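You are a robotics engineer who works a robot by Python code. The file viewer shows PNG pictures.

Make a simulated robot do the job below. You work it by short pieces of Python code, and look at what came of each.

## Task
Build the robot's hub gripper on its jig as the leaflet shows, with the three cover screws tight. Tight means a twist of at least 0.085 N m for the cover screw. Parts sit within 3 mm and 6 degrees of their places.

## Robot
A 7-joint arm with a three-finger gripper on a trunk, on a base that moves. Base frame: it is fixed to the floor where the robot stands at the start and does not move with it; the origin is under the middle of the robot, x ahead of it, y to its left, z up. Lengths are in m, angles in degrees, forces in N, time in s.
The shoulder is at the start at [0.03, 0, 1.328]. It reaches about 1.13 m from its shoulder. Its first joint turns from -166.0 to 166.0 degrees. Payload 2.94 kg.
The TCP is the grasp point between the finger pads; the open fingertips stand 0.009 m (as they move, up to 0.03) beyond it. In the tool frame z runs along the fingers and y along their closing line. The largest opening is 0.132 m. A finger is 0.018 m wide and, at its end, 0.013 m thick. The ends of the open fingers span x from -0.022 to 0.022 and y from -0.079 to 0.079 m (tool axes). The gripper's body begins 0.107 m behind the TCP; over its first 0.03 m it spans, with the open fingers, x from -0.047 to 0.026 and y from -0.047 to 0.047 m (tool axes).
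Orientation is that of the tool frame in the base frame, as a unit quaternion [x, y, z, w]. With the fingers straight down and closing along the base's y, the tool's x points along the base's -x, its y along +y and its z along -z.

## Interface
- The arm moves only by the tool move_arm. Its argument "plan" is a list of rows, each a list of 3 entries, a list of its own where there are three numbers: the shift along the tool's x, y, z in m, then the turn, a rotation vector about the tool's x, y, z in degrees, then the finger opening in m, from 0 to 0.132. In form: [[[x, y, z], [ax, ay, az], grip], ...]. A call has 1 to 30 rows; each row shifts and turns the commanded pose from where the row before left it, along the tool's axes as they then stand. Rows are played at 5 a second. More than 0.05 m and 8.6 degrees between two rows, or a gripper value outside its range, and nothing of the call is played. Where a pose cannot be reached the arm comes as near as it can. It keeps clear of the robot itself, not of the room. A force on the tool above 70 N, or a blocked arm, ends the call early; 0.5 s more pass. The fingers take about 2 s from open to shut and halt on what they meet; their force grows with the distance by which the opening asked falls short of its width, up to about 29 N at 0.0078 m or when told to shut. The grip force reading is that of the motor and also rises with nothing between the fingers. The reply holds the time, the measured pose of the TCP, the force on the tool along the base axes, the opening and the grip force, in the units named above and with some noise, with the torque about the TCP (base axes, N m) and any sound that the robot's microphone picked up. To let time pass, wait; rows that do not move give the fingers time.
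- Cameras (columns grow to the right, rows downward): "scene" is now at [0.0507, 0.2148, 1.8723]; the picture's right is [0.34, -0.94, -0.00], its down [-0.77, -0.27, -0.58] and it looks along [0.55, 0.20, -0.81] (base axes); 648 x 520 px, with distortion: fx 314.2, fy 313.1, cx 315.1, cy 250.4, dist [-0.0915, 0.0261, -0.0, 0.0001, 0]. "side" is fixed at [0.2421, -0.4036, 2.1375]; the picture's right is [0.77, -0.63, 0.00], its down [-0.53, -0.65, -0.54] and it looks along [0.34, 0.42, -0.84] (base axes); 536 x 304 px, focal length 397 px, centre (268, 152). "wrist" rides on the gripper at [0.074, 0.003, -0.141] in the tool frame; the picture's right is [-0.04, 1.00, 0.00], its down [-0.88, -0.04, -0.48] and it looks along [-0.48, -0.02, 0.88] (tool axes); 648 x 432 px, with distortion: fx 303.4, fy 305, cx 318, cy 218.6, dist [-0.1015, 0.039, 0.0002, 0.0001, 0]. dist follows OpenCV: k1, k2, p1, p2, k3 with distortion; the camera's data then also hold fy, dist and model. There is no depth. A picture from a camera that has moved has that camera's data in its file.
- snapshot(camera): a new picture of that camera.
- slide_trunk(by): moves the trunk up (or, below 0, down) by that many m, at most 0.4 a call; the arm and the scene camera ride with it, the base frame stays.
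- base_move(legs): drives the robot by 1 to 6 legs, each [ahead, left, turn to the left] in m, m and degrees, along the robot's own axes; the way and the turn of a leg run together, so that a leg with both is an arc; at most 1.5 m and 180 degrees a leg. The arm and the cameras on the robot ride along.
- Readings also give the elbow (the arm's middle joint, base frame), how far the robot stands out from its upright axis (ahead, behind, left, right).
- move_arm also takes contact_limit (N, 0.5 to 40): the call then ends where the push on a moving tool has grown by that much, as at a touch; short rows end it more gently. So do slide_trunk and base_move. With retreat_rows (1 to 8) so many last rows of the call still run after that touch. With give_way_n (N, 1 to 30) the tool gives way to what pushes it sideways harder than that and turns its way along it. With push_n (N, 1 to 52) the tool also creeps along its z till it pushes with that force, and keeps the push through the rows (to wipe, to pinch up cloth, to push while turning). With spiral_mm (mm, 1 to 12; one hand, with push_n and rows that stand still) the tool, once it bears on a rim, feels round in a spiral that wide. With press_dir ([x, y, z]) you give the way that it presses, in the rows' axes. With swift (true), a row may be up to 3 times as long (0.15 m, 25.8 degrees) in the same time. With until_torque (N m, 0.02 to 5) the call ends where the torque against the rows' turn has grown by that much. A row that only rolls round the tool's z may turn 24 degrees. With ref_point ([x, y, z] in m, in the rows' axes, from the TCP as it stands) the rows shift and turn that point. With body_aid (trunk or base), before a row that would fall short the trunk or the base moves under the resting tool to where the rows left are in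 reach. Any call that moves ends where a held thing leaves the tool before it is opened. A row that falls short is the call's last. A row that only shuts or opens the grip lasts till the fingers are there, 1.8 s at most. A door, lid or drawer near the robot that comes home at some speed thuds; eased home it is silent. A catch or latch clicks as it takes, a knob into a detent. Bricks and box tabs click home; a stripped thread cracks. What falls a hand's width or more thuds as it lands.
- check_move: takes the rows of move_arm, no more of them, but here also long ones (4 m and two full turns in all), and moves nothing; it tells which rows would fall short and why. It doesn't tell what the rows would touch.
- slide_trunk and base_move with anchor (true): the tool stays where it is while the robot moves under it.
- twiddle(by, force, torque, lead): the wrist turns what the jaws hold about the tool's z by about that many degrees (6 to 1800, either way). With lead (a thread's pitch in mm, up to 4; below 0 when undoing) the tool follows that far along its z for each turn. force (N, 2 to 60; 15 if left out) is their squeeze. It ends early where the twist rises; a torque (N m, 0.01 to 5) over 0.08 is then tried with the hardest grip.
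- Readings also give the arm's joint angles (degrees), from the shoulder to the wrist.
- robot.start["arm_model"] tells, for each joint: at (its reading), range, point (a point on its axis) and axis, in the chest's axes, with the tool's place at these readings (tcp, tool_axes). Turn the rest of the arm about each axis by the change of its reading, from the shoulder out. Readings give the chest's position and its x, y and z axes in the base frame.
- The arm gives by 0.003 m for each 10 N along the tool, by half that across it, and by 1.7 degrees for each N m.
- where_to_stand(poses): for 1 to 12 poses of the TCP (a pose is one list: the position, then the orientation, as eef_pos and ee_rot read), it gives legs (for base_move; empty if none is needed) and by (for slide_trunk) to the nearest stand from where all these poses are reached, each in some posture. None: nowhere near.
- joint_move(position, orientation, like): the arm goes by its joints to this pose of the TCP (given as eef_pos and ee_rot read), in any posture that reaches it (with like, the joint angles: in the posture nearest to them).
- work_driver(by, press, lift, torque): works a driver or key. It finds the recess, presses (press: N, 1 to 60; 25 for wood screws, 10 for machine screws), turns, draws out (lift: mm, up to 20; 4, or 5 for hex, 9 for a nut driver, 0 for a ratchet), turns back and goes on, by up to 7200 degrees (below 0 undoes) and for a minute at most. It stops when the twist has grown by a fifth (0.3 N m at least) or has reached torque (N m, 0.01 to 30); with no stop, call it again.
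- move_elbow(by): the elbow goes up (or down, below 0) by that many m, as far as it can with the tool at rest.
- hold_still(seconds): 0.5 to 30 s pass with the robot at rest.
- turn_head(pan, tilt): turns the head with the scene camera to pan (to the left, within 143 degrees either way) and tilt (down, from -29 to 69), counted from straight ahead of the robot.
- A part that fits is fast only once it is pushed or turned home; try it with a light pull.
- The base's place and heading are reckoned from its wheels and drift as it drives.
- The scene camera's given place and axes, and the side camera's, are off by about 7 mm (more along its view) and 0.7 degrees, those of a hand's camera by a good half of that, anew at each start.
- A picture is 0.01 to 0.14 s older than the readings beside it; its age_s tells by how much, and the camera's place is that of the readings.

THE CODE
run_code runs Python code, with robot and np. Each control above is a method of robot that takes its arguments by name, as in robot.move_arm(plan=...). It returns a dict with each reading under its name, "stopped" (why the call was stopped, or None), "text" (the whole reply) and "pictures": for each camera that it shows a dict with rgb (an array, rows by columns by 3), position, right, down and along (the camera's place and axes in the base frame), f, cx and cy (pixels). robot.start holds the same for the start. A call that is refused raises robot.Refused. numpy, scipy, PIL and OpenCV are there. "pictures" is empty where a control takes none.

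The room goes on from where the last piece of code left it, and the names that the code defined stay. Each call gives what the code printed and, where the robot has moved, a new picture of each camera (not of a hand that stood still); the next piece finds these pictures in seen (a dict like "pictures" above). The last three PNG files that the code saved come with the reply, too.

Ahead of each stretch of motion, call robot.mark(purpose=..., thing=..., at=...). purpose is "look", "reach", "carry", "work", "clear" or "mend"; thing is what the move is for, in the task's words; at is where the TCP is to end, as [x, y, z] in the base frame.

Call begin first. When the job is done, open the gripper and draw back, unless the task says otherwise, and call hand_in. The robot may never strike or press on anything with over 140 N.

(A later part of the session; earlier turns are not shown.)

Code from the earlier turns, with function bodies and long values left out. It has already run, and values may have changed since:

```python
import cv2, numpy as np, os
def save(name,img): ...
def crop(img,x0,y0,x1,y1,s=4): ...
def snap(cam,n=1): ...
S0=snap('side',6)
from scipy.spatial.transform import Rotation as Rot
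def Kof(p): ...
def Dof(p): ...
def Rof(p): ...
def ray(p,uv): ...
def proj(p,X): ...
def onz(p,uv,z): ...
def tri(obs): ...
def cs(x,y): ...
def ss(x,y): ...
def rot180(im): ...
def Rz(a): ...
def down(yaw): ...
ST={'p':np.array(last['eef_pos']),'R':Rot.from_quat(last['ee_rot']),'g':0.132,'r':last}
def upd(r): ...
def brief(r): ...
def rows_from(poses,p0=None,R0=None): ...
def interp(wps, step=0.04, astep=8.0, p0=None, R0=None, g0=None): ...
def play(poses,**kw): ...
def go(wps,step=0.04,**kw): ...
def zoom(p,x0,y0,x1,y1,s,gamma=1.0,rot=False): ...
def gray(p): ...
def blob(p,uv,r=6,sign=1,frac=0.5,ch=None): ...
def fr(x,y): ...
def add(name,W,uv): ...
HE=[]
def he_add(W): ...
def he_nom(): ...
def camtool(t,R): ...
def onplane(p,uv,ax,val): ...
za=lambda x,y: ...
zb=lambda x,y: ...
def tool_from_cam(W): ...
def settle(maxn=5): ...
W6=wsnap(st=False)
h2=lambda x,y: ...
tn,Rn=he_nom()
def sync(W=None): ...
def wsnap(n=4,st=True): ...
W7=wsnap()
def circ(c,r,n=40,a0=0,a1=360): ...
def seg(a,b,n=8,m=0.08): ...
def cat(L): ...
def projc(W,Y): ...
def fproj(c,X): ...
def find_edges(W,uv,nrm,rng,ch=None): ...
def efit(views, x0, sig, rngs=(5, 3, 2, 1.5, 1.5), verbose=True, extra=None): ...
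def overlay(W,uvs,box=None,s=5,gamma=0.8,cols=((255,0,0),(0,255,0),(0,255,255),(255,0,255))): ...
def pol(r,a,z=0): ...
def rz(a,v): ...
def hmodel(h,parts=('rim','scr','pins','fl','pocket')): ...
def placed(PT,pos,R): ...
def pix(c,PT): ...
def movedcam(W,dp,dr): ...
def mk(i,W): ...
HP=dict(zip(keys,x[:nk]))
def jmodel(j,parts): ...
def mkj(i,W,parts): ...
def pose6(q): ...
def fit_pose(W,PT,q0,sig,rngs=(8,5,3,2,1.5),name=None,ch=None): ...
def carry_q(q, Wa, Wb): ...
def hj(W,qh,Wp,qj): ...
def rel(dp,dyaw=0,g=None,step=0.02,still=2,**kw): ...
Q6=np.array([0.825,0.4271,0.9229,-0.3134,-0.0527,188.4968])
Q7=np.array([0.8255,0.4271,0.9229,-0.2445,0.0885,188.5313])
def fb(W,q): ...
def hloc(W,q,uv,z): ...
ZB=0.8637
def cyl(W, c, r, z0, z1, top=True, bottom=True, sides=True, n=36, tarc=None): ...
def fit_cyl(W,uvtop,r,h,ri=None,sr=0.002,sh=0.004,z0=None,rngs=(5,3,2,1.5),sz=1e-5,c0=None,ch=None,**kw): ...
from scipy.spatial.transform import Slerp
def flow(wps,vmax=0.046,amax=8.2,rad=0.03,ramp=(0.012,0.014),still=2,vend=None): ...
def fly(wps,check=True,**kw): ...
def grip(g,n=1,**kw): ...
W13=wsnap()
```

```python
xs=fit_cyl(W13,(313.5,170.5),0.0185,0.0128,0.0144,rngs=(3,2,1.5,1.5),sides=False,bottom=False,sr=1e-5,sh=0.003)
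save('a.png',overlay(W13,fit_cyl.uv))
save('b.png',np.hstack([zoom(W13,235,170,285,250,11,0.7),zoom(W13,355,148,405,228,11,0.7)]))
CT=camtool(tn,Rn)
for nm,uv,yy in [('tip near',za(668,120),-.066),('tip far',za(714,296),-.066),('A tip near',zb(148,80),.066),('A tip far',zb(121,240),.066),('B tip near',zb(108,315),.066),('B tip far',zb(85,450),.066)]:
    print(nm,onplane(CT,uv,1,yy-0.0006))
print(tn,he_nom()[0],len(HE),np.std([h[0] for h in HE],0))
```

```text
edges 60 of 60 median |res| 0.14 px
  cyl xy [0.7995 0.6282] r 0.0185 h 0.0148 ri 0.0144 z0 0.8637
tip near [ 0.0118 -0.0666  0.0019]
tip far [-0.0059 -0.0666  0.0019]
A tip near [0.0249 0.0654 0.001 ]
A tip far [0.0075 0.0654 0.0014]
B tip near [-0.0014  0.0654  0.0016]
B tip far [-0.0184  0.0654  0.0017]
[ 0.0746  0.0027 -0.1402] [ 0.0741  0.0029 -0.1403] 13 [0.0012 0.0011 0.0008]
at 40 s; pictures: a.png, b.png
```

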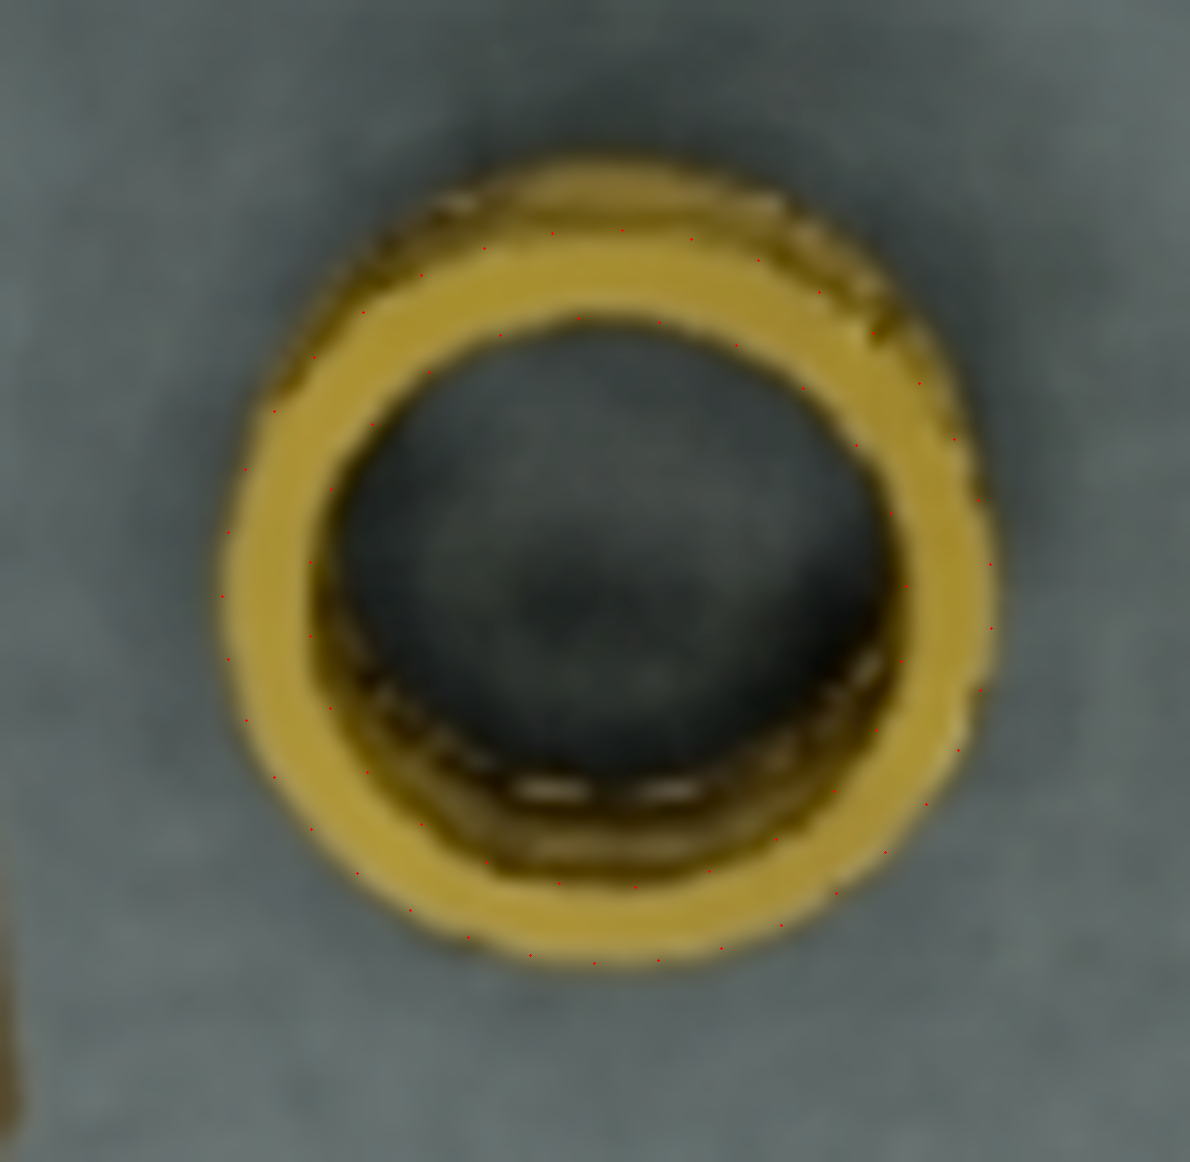

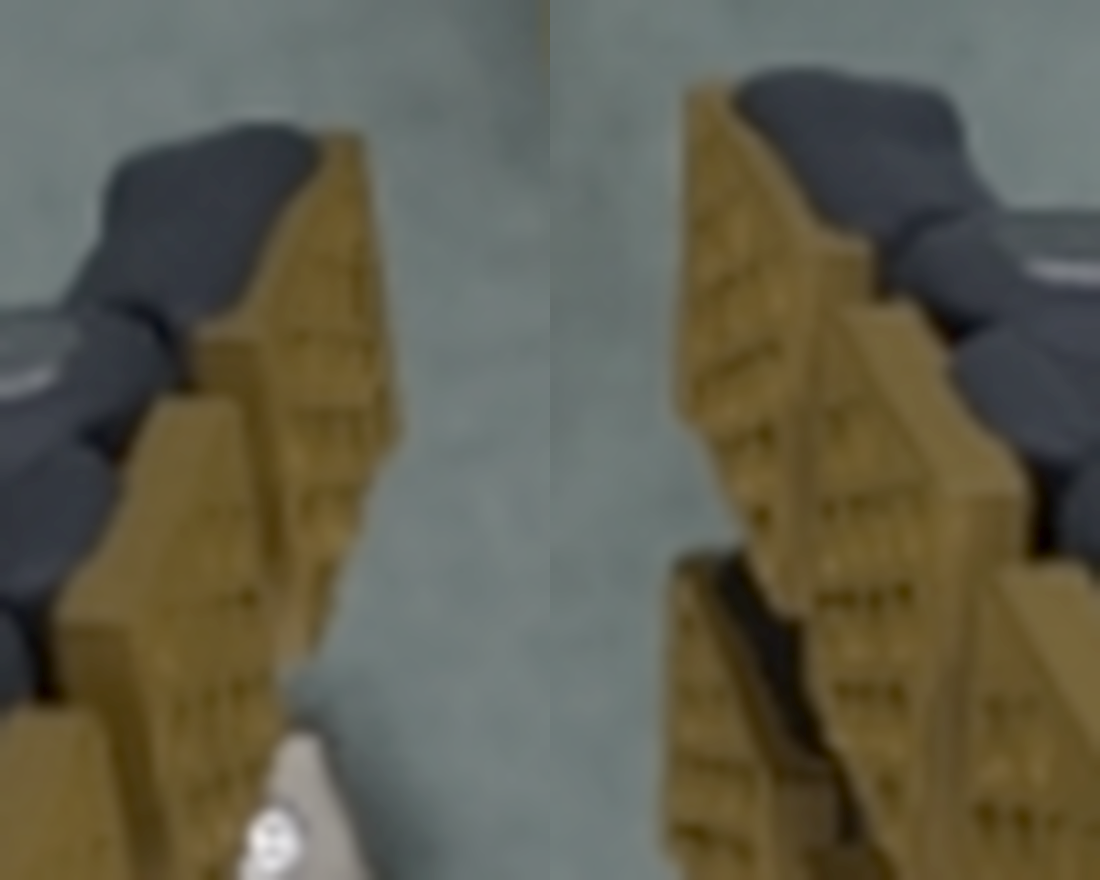

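```python
l=lambda x,y:(235+(x+.5)/11-.5,170+(y+.5)/11-.5); rr_=lambda x,y:(355+(x-550+.5)/11-.5,148+(y+.5)/11-.5)
for nm,uv,xx in [('tip near',l(365,132),.0118),('tip far',l(405,435),-.0059),('A tip near',rr_(686,88),.0249),('A tip far',rr_(675,412),.0075),('B tip near',rr_(675,560),-.0014),('B tip far',rr_(660,845),-.0184)]:
    print(nm,onplane(CT,uv,0,xx),onplane(CT,uv,1,np.sign(uv[0]-320)*0.028-0.0006))
for nm,uv,xx in [('base near',l(262,340),.0128),('A base near',rr_(812,252),.0255)]: print(nm,onplane(CT,uv,0,xx))
for nm,uv,xx in [('open base near',za(527,262),.0128),('open A base near',zb(274,176),.0255)]: print(nm,onplane(CT,uv,0,xx))
```

```text
tip near [ 0.0118 -0.0289  0.0226] [ 0.0123 -0.0286  0.0213]
tip far [-0.0059 -0.0288  0.0227] [-0.0054 -0.0286  0.0217]
A tip near [0.0249 0.0275 0.0218] [0.0252 0.0274 0.0209]
A tip far [0.0075 0.0275 0.0219] [0.0077 0.0274 0.0214]
B tip near [-0.0014  0.0279  0.0228] [0.     0.0274 0.0198]
B tip far [-0.0184  0.0274  0.0219] [-0.0183  0.0274  0.0217]
base near [ 0.0128 -0.0293 -0.005 ]
A base near [ 0.0255  0.0292 -0.0043]
open base near [ 0.0128 -0.0672 -0.025 ]
open A base near [ 0.0255  0.0659 -0.0253]
at 40 s; pictures: none, as the robot has not moved
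```

```python
for nm,uv in (('0.132',blob(W7,(50.5,313.5),22,1,0.5)),('0.109',h2(215,576)),('0.056',h2(391,534)),('0.132b',h2(101,627))): print(nm,onplane(CT,uv,0,0.0135))
GX=np.array([0.003,-0.0007])
def ztip(w): return float(np.interp(w,[0,0.02,0.04,0.056,0.08,0.109,0.132],[0.0215,0.0226,0.0227,0.022,0.0185,0.0112,0.0016]))
def tcp_for(pt,R,w,gx=None):
    gx=GX if gx is None else gx
    return np.array(pt)-R.apply([gx[0],gx[1],ztip(w)])
def descend(p,R=None,g=None,slow=0.008,lim=5,step=0.0025):
    # quick to 'slow' above p, then gently with a touch stop
    p=np.array(p,float); R=ST['R'] if R is None else R
    if ST['p'][2]-p[2]>slow+0.003:
        r=play(flow([(p+[0,0,slow],R,g)],vmax=0.02,still=1)); ST['p'],ST['R']=p+[0,0,slow],R
    P=interp([(p,R,g)],step); r=play(P+[P[-1]],contact_limit=lim); return r
t=tcp_for([xs[0],xs[1],ZB+0.0065],down(170),0.037); print(t)
robot.mark(purpose='reach',thing='yellow spring',at=t.tolist())
r=descend(t,down(170),0.05)
W14=wsnap()
xs2=fit_cyl(W14,None,0.0185,0.0138,0.0144,rngs=(5,3,2,1.5,1.5),sides=False,bottom=False,sr=1e-5,sh=0.003,c0=xs[:2])
print('off',tcp_for([xs2[0],xs2[1],ZB+0.0065],down(170),0.037)-ST['p'])
save('a.png',overlay(W14,fit_cyl.uv,(230,120,410,260),6))
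```

```text
0.132 [ 0.0135 -0.0845 -0.0729]
0.109 [ 0.0135 -0.0681 -0.0685]
0.056 [ 0.0135 -0.0419 -0.0584]
0.132b [ 0.0135 -0.0792 -0.0794]
[0.7964 0.628  0.8929]
t 41.6 p [0.7987, 0.6298, 0.9018] ypr [170.02   0.    -0.  ] F [0.5, 0.4, -0.1] M [0.01, 0.01, 0.01] w 0.05 gf 0.0 J [-35.8, 55.8, 22.6, 60.1, 0.0, 41.2, -134.4] stop: None
   > joints allow a turn about the tool's z of: [300.0, -30.0]
t 42.8 p [0.798, 0.6305, 0.893] ypr [170.02   0.    -0.  ] F [-0.3, -0.4, 0.5] M [0.01, -0.02, 0.01] w 0.05 gf 0.0 J [-35.9, 56.6, 22.7, 59.6, 0.0, 40.8, -134.3] stop: None
   > joints allow a turn about the tool's z of: [300.0, -30.0]
  tcp [0.7969 0.6295 0.894 ] (read [0.7981 0.6305 0.8932] ) ypr [169.92   0.1   -0.19] F [0.1, -0.4, 0.1] w 0.05
   edges 6 of 60 median |res| 0.32 px
  cyl xy [0.7982 0.6281] r 0.0185 h 0.0150 ri 0.0144 z0 0.8637
off [-0.0018 -0.0015 -0.0011]
at 43 s; pictures: scene, wrist, side, a.png
```

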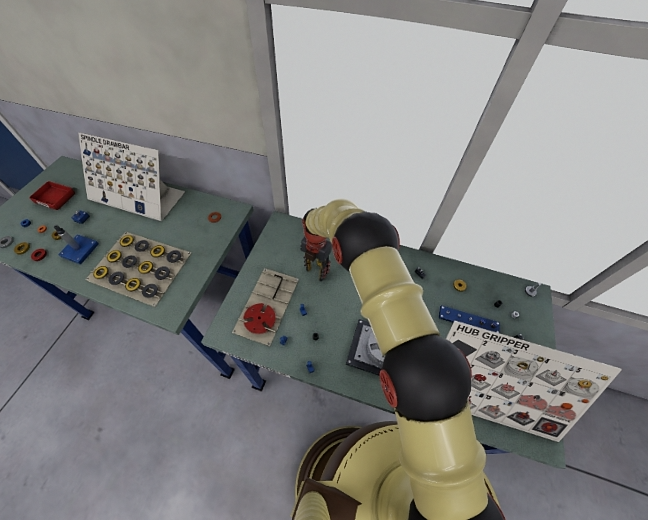

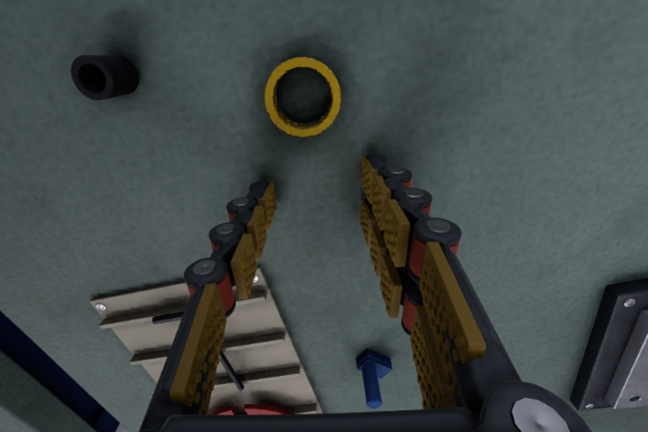

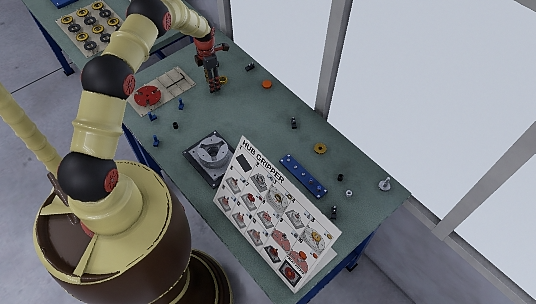

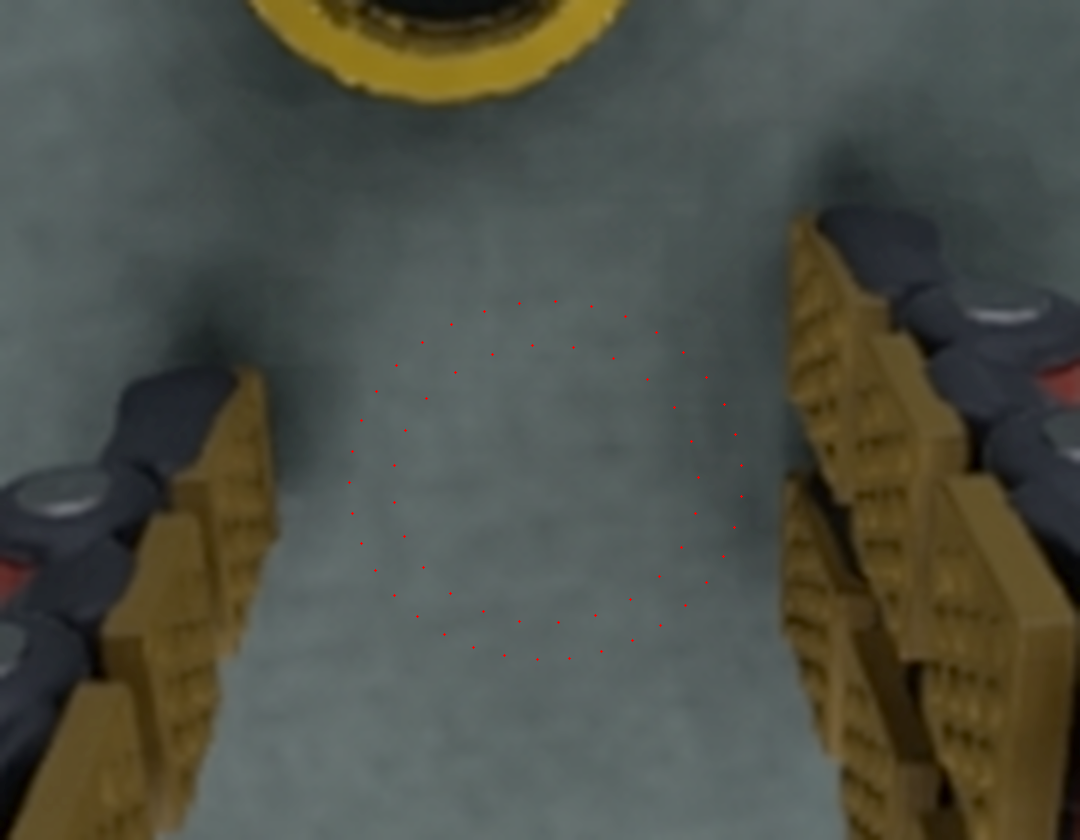

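```python
W14b=wsnap()
xs2=fit_cyl(W14b,(303,97),0.0185,0.0138,0.0144,rngs=(3,2,1.5,1.5),sides=False,bottom=False,sr=1e-5,sh=0.003)
save('a.png',overlay(W14b,fit_cyl.uv))
print('sleeve before/after',onz(W13,(130,70),ZB+0.024),onz(W14b,(93,77),ZB+0.024))
t=tcp_for([xs2[0],xs2[1],ZB+0.0065],down(170),0.037); print(t,ST['R'].inv().apply(t-ST['p']))
S14=snap('side',4); save('b.png',np.hstack([zoom(S0,180,45,280,125,6),zoom(S14,180,45,280,125,6)]))
```

```text
tcp [0.7969 0.6294 0.894 ] (read [0.7981 0.6305 0.8931] ) ypr [169.92   0.1   -0.2 ] F [-0.2, -0.1, 1.4] w 0.05
   edges 60 of 60 median |res| 0.19 px
  cyl xy [0.8539 0.625 ] r 0.0185 h 0.0157 ri 0.0144 z0 0.8637
sleeve before/after [0.8866 0.7153 0.8877] [0.8869 0.7156 0.8877]
[0.8509 0.6248 0.8929] [ 0.0539 -0.0049  0.001 ]
at 44 s; pictures: scene, wrist, side, a.png, b.png
```

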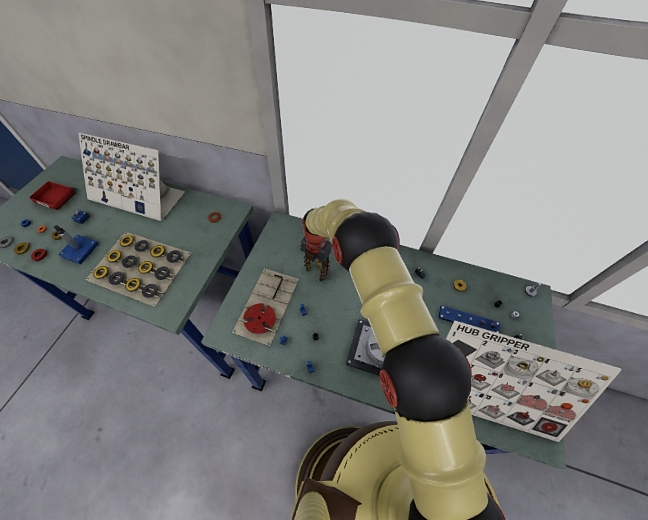

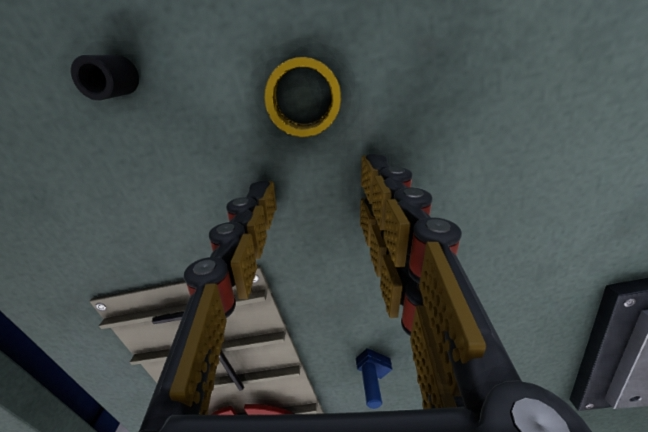

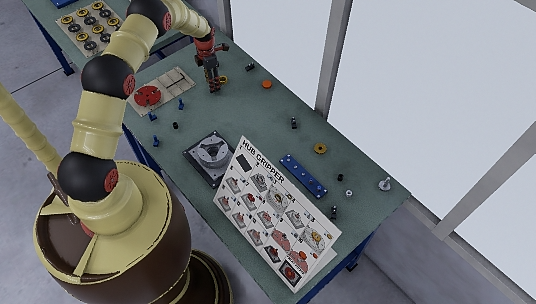

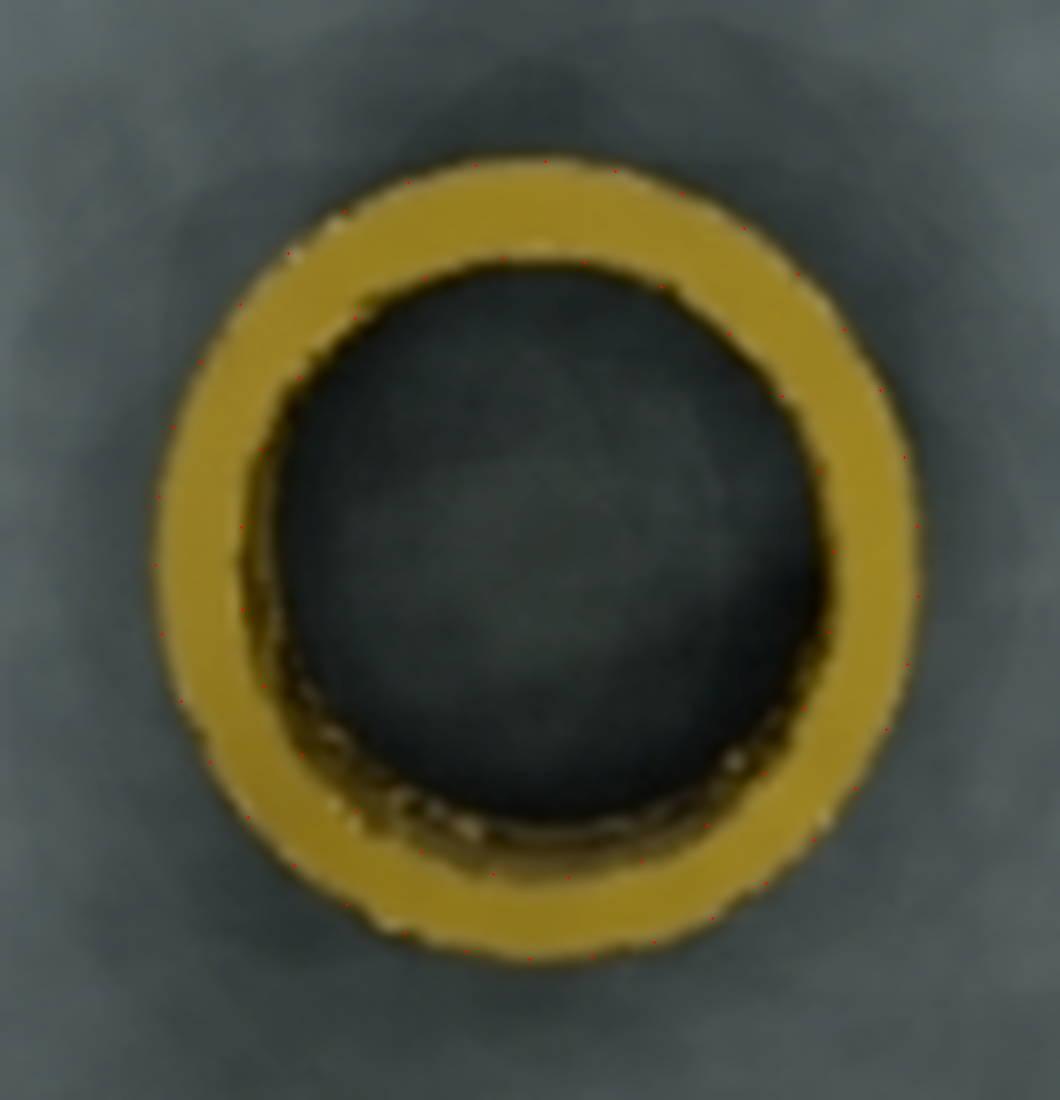

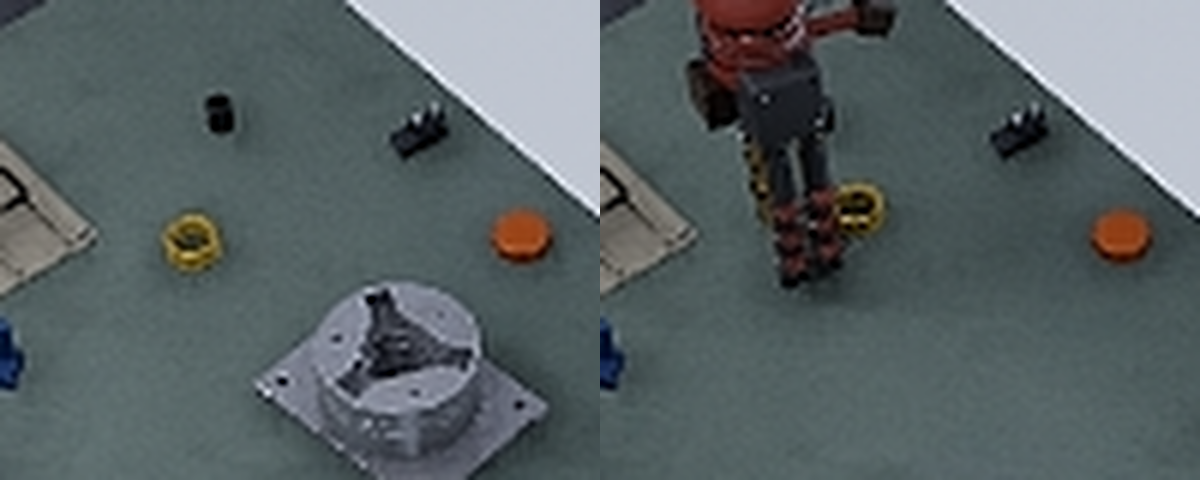

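```python
robot.mark(purpose='mend',thing='yellow spring',at=t.tolist())
p0=ST['p'].copy()
r=play(flow([(p0+[0.008,0,0.016],None,0.056),(t+[0,0,0.018],down(170),0.056),(t+[0,0,0.001],down(170),0.056)],vmax=0.02,rad=0.008))
W15=wsnap()
def spring(W,c0,h=0.0145,z0=None,sh=0.003): 
    x=fit_cyl(W,None,0.0186,h,0.0145,rngs=(4,3,2,1.5,1.5),sides=False,bottom=False,sr=1e-5,sh=sh,c0=c0,z0=z0); return x
xs2=spring(W15,xs2[:2])
print('off',tcp_for([xs2[0],xs2[1],ZB+0.0065],ST['R'],0.037)-ST['p'])
save('a.png',overlay(W15,fit_cyl.uv,(230,120,410,260),6))
```

```text
t 45.5 p [0.8528, 0.6262, 0.8923] ypr [170.13   0.07   0.47] F [-1.3, 0.0, -0.4] M [0.01, -0.02, -0.01] w 0.0559 gf 0.1 J [-33.1, 63.6, 18.2, 51.2, 0.5, 46.4, -137.5] stop: None
   > mean force: [0.18, -0.07, 0.59]
   > joints allow a turn about the tool's z of: [310.0, -30.0]
  tcp [0.852  0.6258 0.8937] (read [0.8529 0.6264 0.8923] ) ypr [170.07  -0.07   0.39] F [0.1, 0.7, -0.3] w 0.0559
   edges 60 of 60 median |res| 0.13 px
  cyl xy [0.8527 0.6254] r 0.0186 h 0.0139 ri 0.0145 z0 0.8637
off [-0.0024 -0.0007 -0.0008]
at 46 s; pictures: scene, wrist, side, a.png
```

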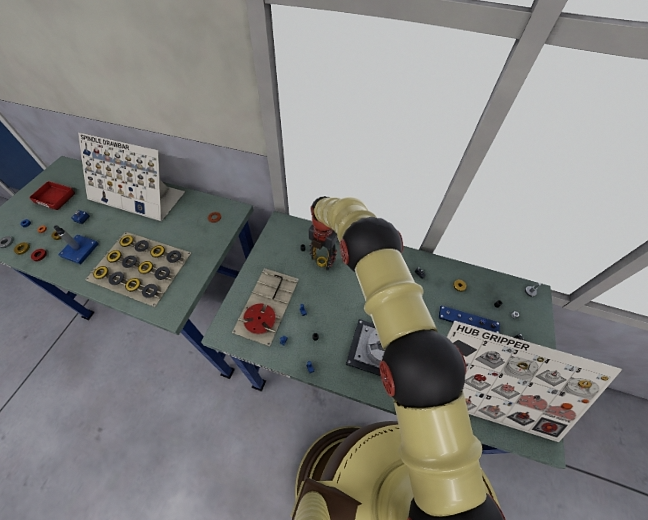

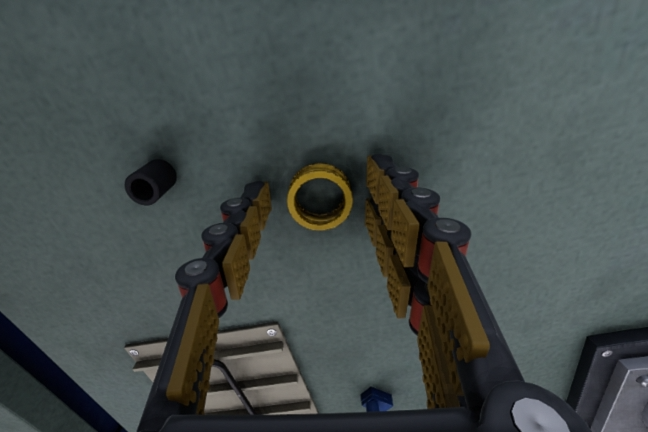

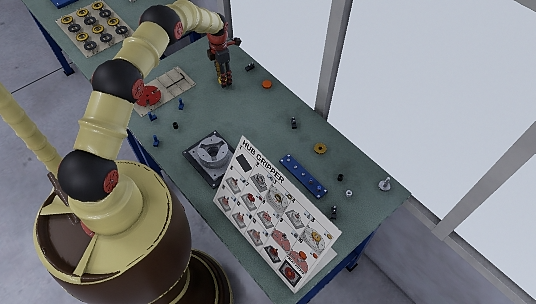

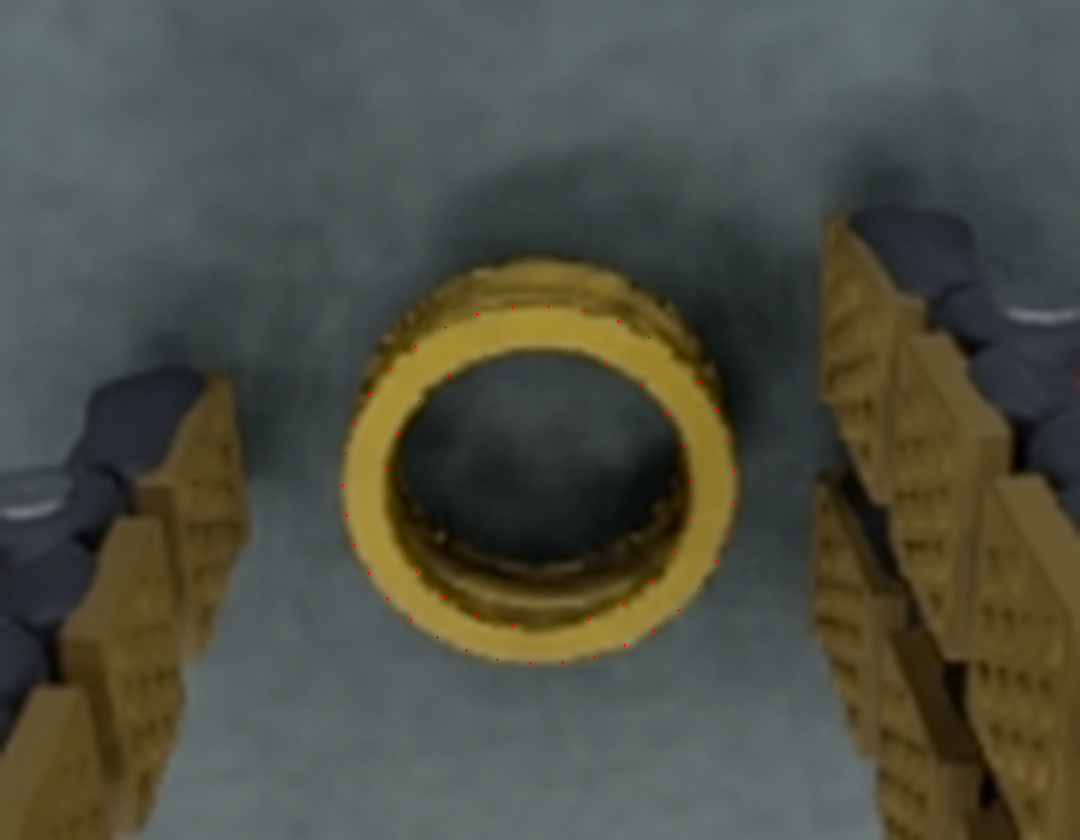

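```python
robot.mark(purpose='reach',thing='yellow spring',at=(ST['p']+[-0.002,-0.0007,0]).tolist())
p=ST['p']+[-0.002,-0.0007,-0.0003]
r=play([(p,ST['R'],0.044),(p,ST['R'],0.044),(p,ST['R'],0.031)])
W16=wsnap()
xs3=spring(W16,xs2[:2]); a=overlay(W16,fit_cyl.uv,(230,120,410,260),6); save('a.png',a)
print('in hand',W16['tR'].inv().apply(np.r_[xs3[:2],ZB+xs3[3]]-W16['tp']))
```

```text
t 47.3 p [0.8503, 0.6256, 0.8944] ypr [170.13  -0.26   0.32] F [-0.1, 0.4, 0.3] M [-0.01, 0.0, -0.01] w 0.0363 gf 16.5 J [-33.2, 62.9, 18.7, 51.9, 0.3, 45.6, -137.2] stop: None
   > mean force: [0.14, 0.13, 0.12]
   > joints allow a turn about the tool's z of: [310.0, -30.0]
  tcp [0.8501 0.6249 0.8923] (read [0.8506 0.6271 0.8928] ) ypr [170.12  -0.38   0.34] F [-0.3, -0.6, 1.2] w 0.0363
   edges 60 of 60 median |res| 0.25 px
  cyl xy [0.853 0.625] r 0.0186 h 0.0128 ri 0.0145 z0 0.8637
in hand [ 0.0028 -0.0005  0.0158]
at 48 s; pictures: scene, wrist, side, a.png
```

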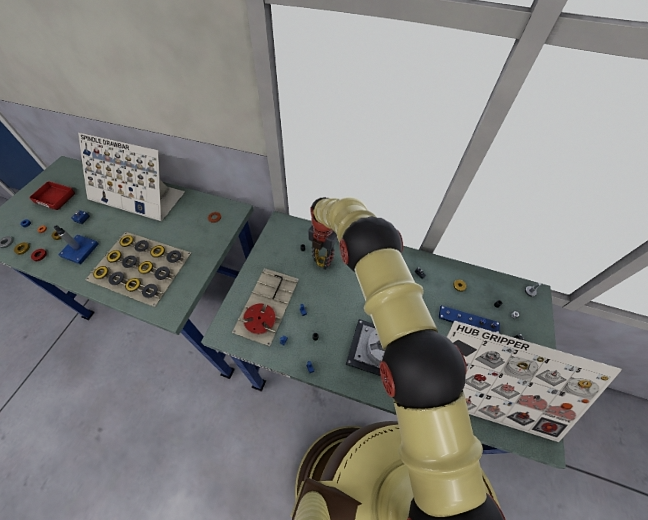

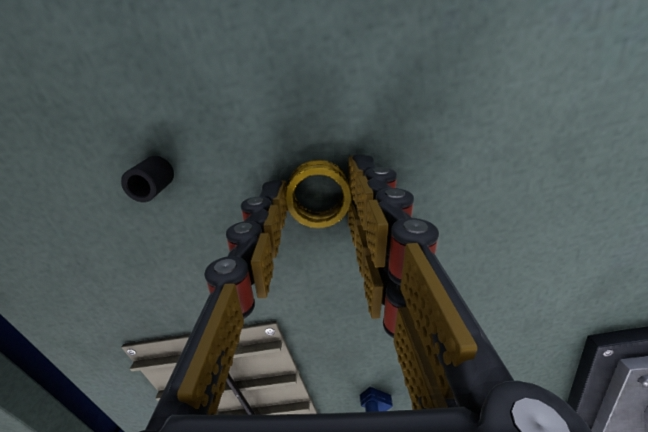

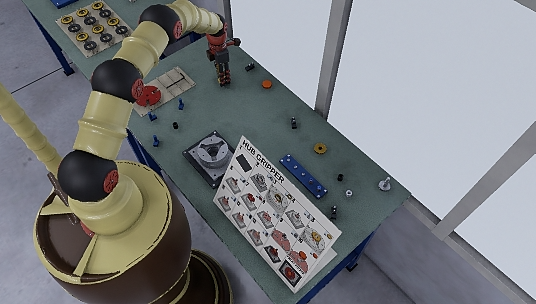

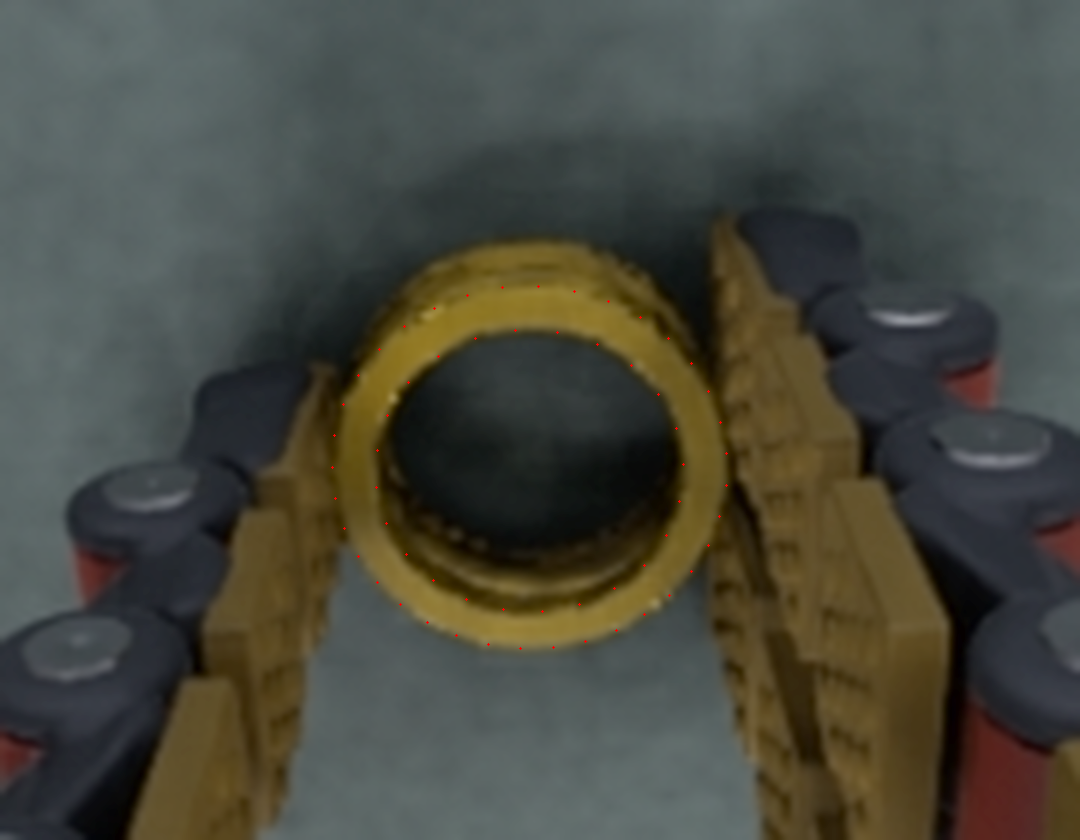

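```python
def hullmask(m,uv,val=1):
    uv=uv[np.isfinite(uv).all(1)]; cv2.fillConvexPoly(m,cv2.convexHull(np.clip(np.round(uv),-3000,3000).astype(np.int32)),val)
def finger_mask(W,dil=3):
    w=W['w']; m=np.zeros((432,648),np.uint8); zt=ztip(w); C=camtool(tn,Rn)
    for s,(xa,xb) in ((-1,(-0.0065,0.0125)),(1,(-0.019,0.0255))):
        y0=GX[1]+s*w/2
        def box(ya,yb,z,e=0): return [[x,y,z] for x in (xa-e,xb+e) for y in (ya,yb)]
        hullmask(m,fproj(C,np.array(box(y0,y0+s*0.012,zt)+box(y0,y0+s*0.02,zt-0.03,0.001))))
        hullmask(m,fproj(C,np.array(box(y0,y0+s*0.02,zt-0.025,0.001)+box(y0,y0+s*0.024,zt-0.088,0.002))))
        hullmask(m,fproj(C,np.array(box(y0,y0+s*0.024,zt-0.08,0.002)+box(GX[1]+s*0.016,GX[1]+s*0.045,-0.115,0.002))))
    m[405:]=1; m[380:,475:]=1
    return cv2.dilate(m,np.ones((2*dil+1,2*dil+1),np.uint8))
def visible(W,PT,pos,R,extra=None,dil=3):
    m=finger_mask(W,dil)
    if extra is not None:
        e=np.zeros_like(m)
        for X in (extra if isinstance(extra,list) else [extra]): hullmask(e,fproj(W,X))
        m|=cv2.dilate(e,np.ones((7,7),np.uint8))
    uv=fproj(W,R.apply(PT[0])+pos); i=np.round(uv).astype(int); ok=(i[:,0]>3)&(i[:,0]<644)&(i[:,1]>3)&(i[:,1]<428)
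    ok[ok]&=m[i[ok,1],i[ok,0]]==0
    return PT[0][ok],PT[1][ok]
def cylpts(c,r,z0,z1): return np.vstack([circ((c[0],c[1],z0),r,24)[0],circ((c[0],c[1],z1),r,24)[0]])
def flange_model(h):
    X,Y,H=h['Lx'],h['Ly'],h['H']; C=[(X,Y,-H),(-X,Y,-H),(-X,-Y,-H),(X,-Y,-H)]
    return cat([seg(C[i],C[(i+1)%4],16,0.03) for i in range(4)])
def hvis(W,q,extra=None,parts=('rim','scr','pocket'),top=0.0):
    p,R=pose6(q); ex=[] if extra is None else (list(extra) if isinstance(extra,list) else [extra])
    A=[visible(W,flange_model(HP),p,R,ex+[cylpts(p,0.056,p[2]-HP['H'],p[2]+top)])]
    if parts: A.append(visible(W,hmodel(HP,parts),p,R,ex or None))
    return cat(A)
QH=np.array([0.5955,0.326,0.9342,0,0,1.22])
def housing(W,extra=None,parts=('rim','scr','pocket'),q0=None,top=0.0):
    q=QH.copy() if q0 is None else q0.copy()
    if q0 is None: q[:2]+=W['tR'].apply([0.002,0,0])[:2]
    q=fit_pose(W,hvis(W,q,extra,parts,top),q,[.003,.003,.003,.4,.4,.5],(7,5,3,2))
    q=fit_pose(W,hvis(W,q,extra,parts,top),q,[.003,.003,.003,.4,.4,.5],(2,1.5)); housing.uv=fit_pose.uv; print('  housing',q,'sd',efit.sd[:3]); return q
def inhand(W,v): return W['tp']+W['tR'].apply(v)
SPR=np.array([0.0028,-0.0005,0.0158])
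robot.mark(purpose='carry',thing='yellow spring',at=[0.594,0.326,0.972])
Rt=down(130); t=QH[:3]+[0,0,0.038]-Rt.apply([0.0008,-0.0005,0])
r=fly([(ST['p']+[0,0,0.09],None,0.031),(t+[0.02,0.02,0.02],Rt,0.031),(t,Rt,0.031)])
W17=wsnap()
s=inhand(W17,SPR); q=housing(W17,cylpts(s,0.019,s[2]-0.014,s[2]))
xs4=spring(W17,s[:2],h=0.0135,z0=s[2]-0.0135,sh=0.001)
print('spring',xs4[:2],'need',q[:2]-xs4[:2])
save('a.png',overlay(W17,[housing.uv,fit_cyl.uv]))
```

```text
17 rows
t 51.8 p [0.5951, 0.3286, 0.9754] ypr [129.95   0.21   0.1 ] F [-0.1, 0.2, -0.7] M [0.03, 0.04, 0.0] w 0.0363 gf 16.8 J [-17.3, 13.0, 43.1, 109.9, 0.7, 13.9, -113.7] stop: None
   > mean force: [-0.11, 0.02, -0.26]
   > joints allow a turn about the tool's z of: [280.0, -60.0]
  tcp [0.5934 0.3273 0.9748] (read [0.5952 0.3285 0.9755] ) ypr [130.06   0.25   0.02] F [0.1, -0.8, -0.2] w 0.0363
   edges 122 of 122 median |res| 0.23 px
   edges 123 of 123 median |res| 0.22 px
  housing [ 0.5963  0.3254  0.9344 -0.0413 -0.3626  1.1877] sd [0.0001 0.0001 0.0002]
   edges 60 of 60 median |res| 0.26 px
  cyl xy [0.5955 0.3254] r 0.0186 h 0.0138 ri 0.0145 z0 0.9455
spring [0.5955 0.3254] need [ 0.0008 -0.    ]
at 52 s; pictures: scene, wrist, side, a.png
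```

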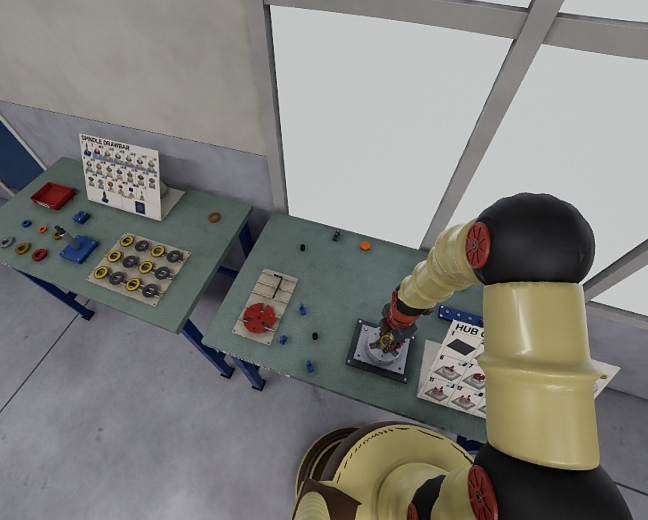

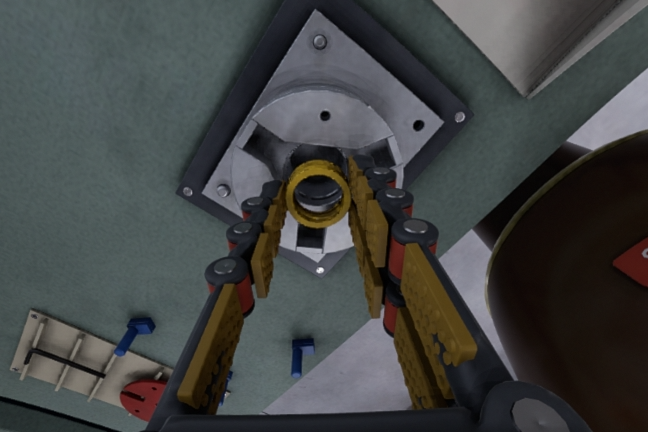

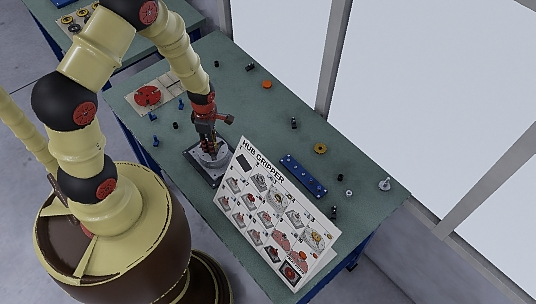

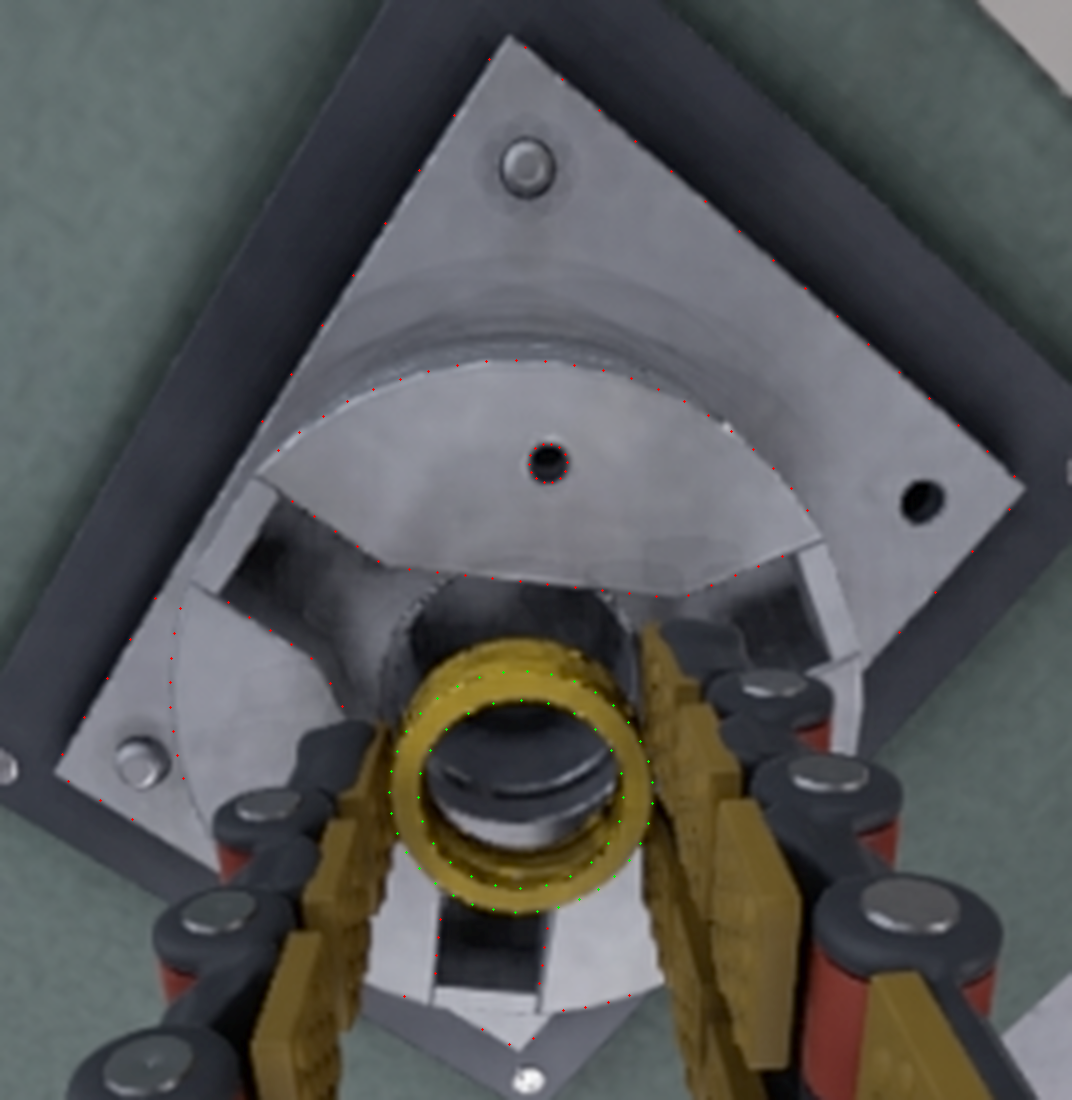

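```python
p=ST['p']+[0.0008,0,-0.0195]
r=descend(p,None,0.031,slow=0.009,lim=3,step=0.0015)
W18=wsnap()
s=inhand(W18,SPR); q=housing(W18,cylpts(s,0.019,s[2]-0.014,s[2]))
xs4=spring(W18,s[:2],h=0.0135,z0=s[2]-0.0135,sh=0.001)
print('spring',xs4[:2],'need',q[:2]-xs4[:2],'tcp over top',W18['tp'][2]-q[2])
save('a.png',overlay(W18,[housing.uv,fit_cyl.uv]))
```

```text
t 53.2 p [0.595, 0.3272, 0.9642] ypr [129.95   0.21   0.1 ] F [0.9, -0.3, -0.6] M [0.0, 0.0, -0.02] w 0.0363 gf 16.3 J [-17.1, 14.3, 43.7, 109.2, 0.8, 12.9, -114.0] stop: None
   > joints allow a turn about the tool's z of: [280.0, -60.0]
t 54.8 p [0.5988, 0.3252, 0.9595] ypr [129.95   0.21   0.1 ] F [-0.2, 0.7, 0.9] M [0.05, -0.04, 0.0] w 0.0363 gf 16.8 J [-17.0, 14.8, 43.8, 108.7, 0.9, 12.7, -114.3] stop: stopped in row 5: the force on the tool changed by as much as was asked; the commanded pose now lies on the row's line, as far along as the tool got
   > joints allow a turn about the tool's z of: [280.0, -60.0]
   > stopped in row 5: the force on the tool changed by as much as was asked; the commanded pose now lies on the row's line, as far along as the tool got
  tcp [0.5962 0.3253 0.9606] (read [0.5975 0.3244 0.9618] ) ypr [130.06   0.18   0.01] F [-0.1, -0.2, 0.8] w 0.0363
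   edges 120 of 121 median |res| 0.17 px
   edges 118 of 119 median |res| 0.16 px
  housing [ 0.5969  0.325   0.9344 -0.1083 -0.3791  1.2072] sd [0.0001 0.0001 0.0002]
   edges 60 of 60 median |res| 0.24 px
  cyl xy [0.5982 0.3234] r 0.0186 h 0.0134 ri 0.0145 z0 0.9313
spring [0.5982 0.3234] need [-0.0013  0.0016] tcp over top 0.026127218811232256
at 56 s; pictures: scene, wrist, side, a.png
```

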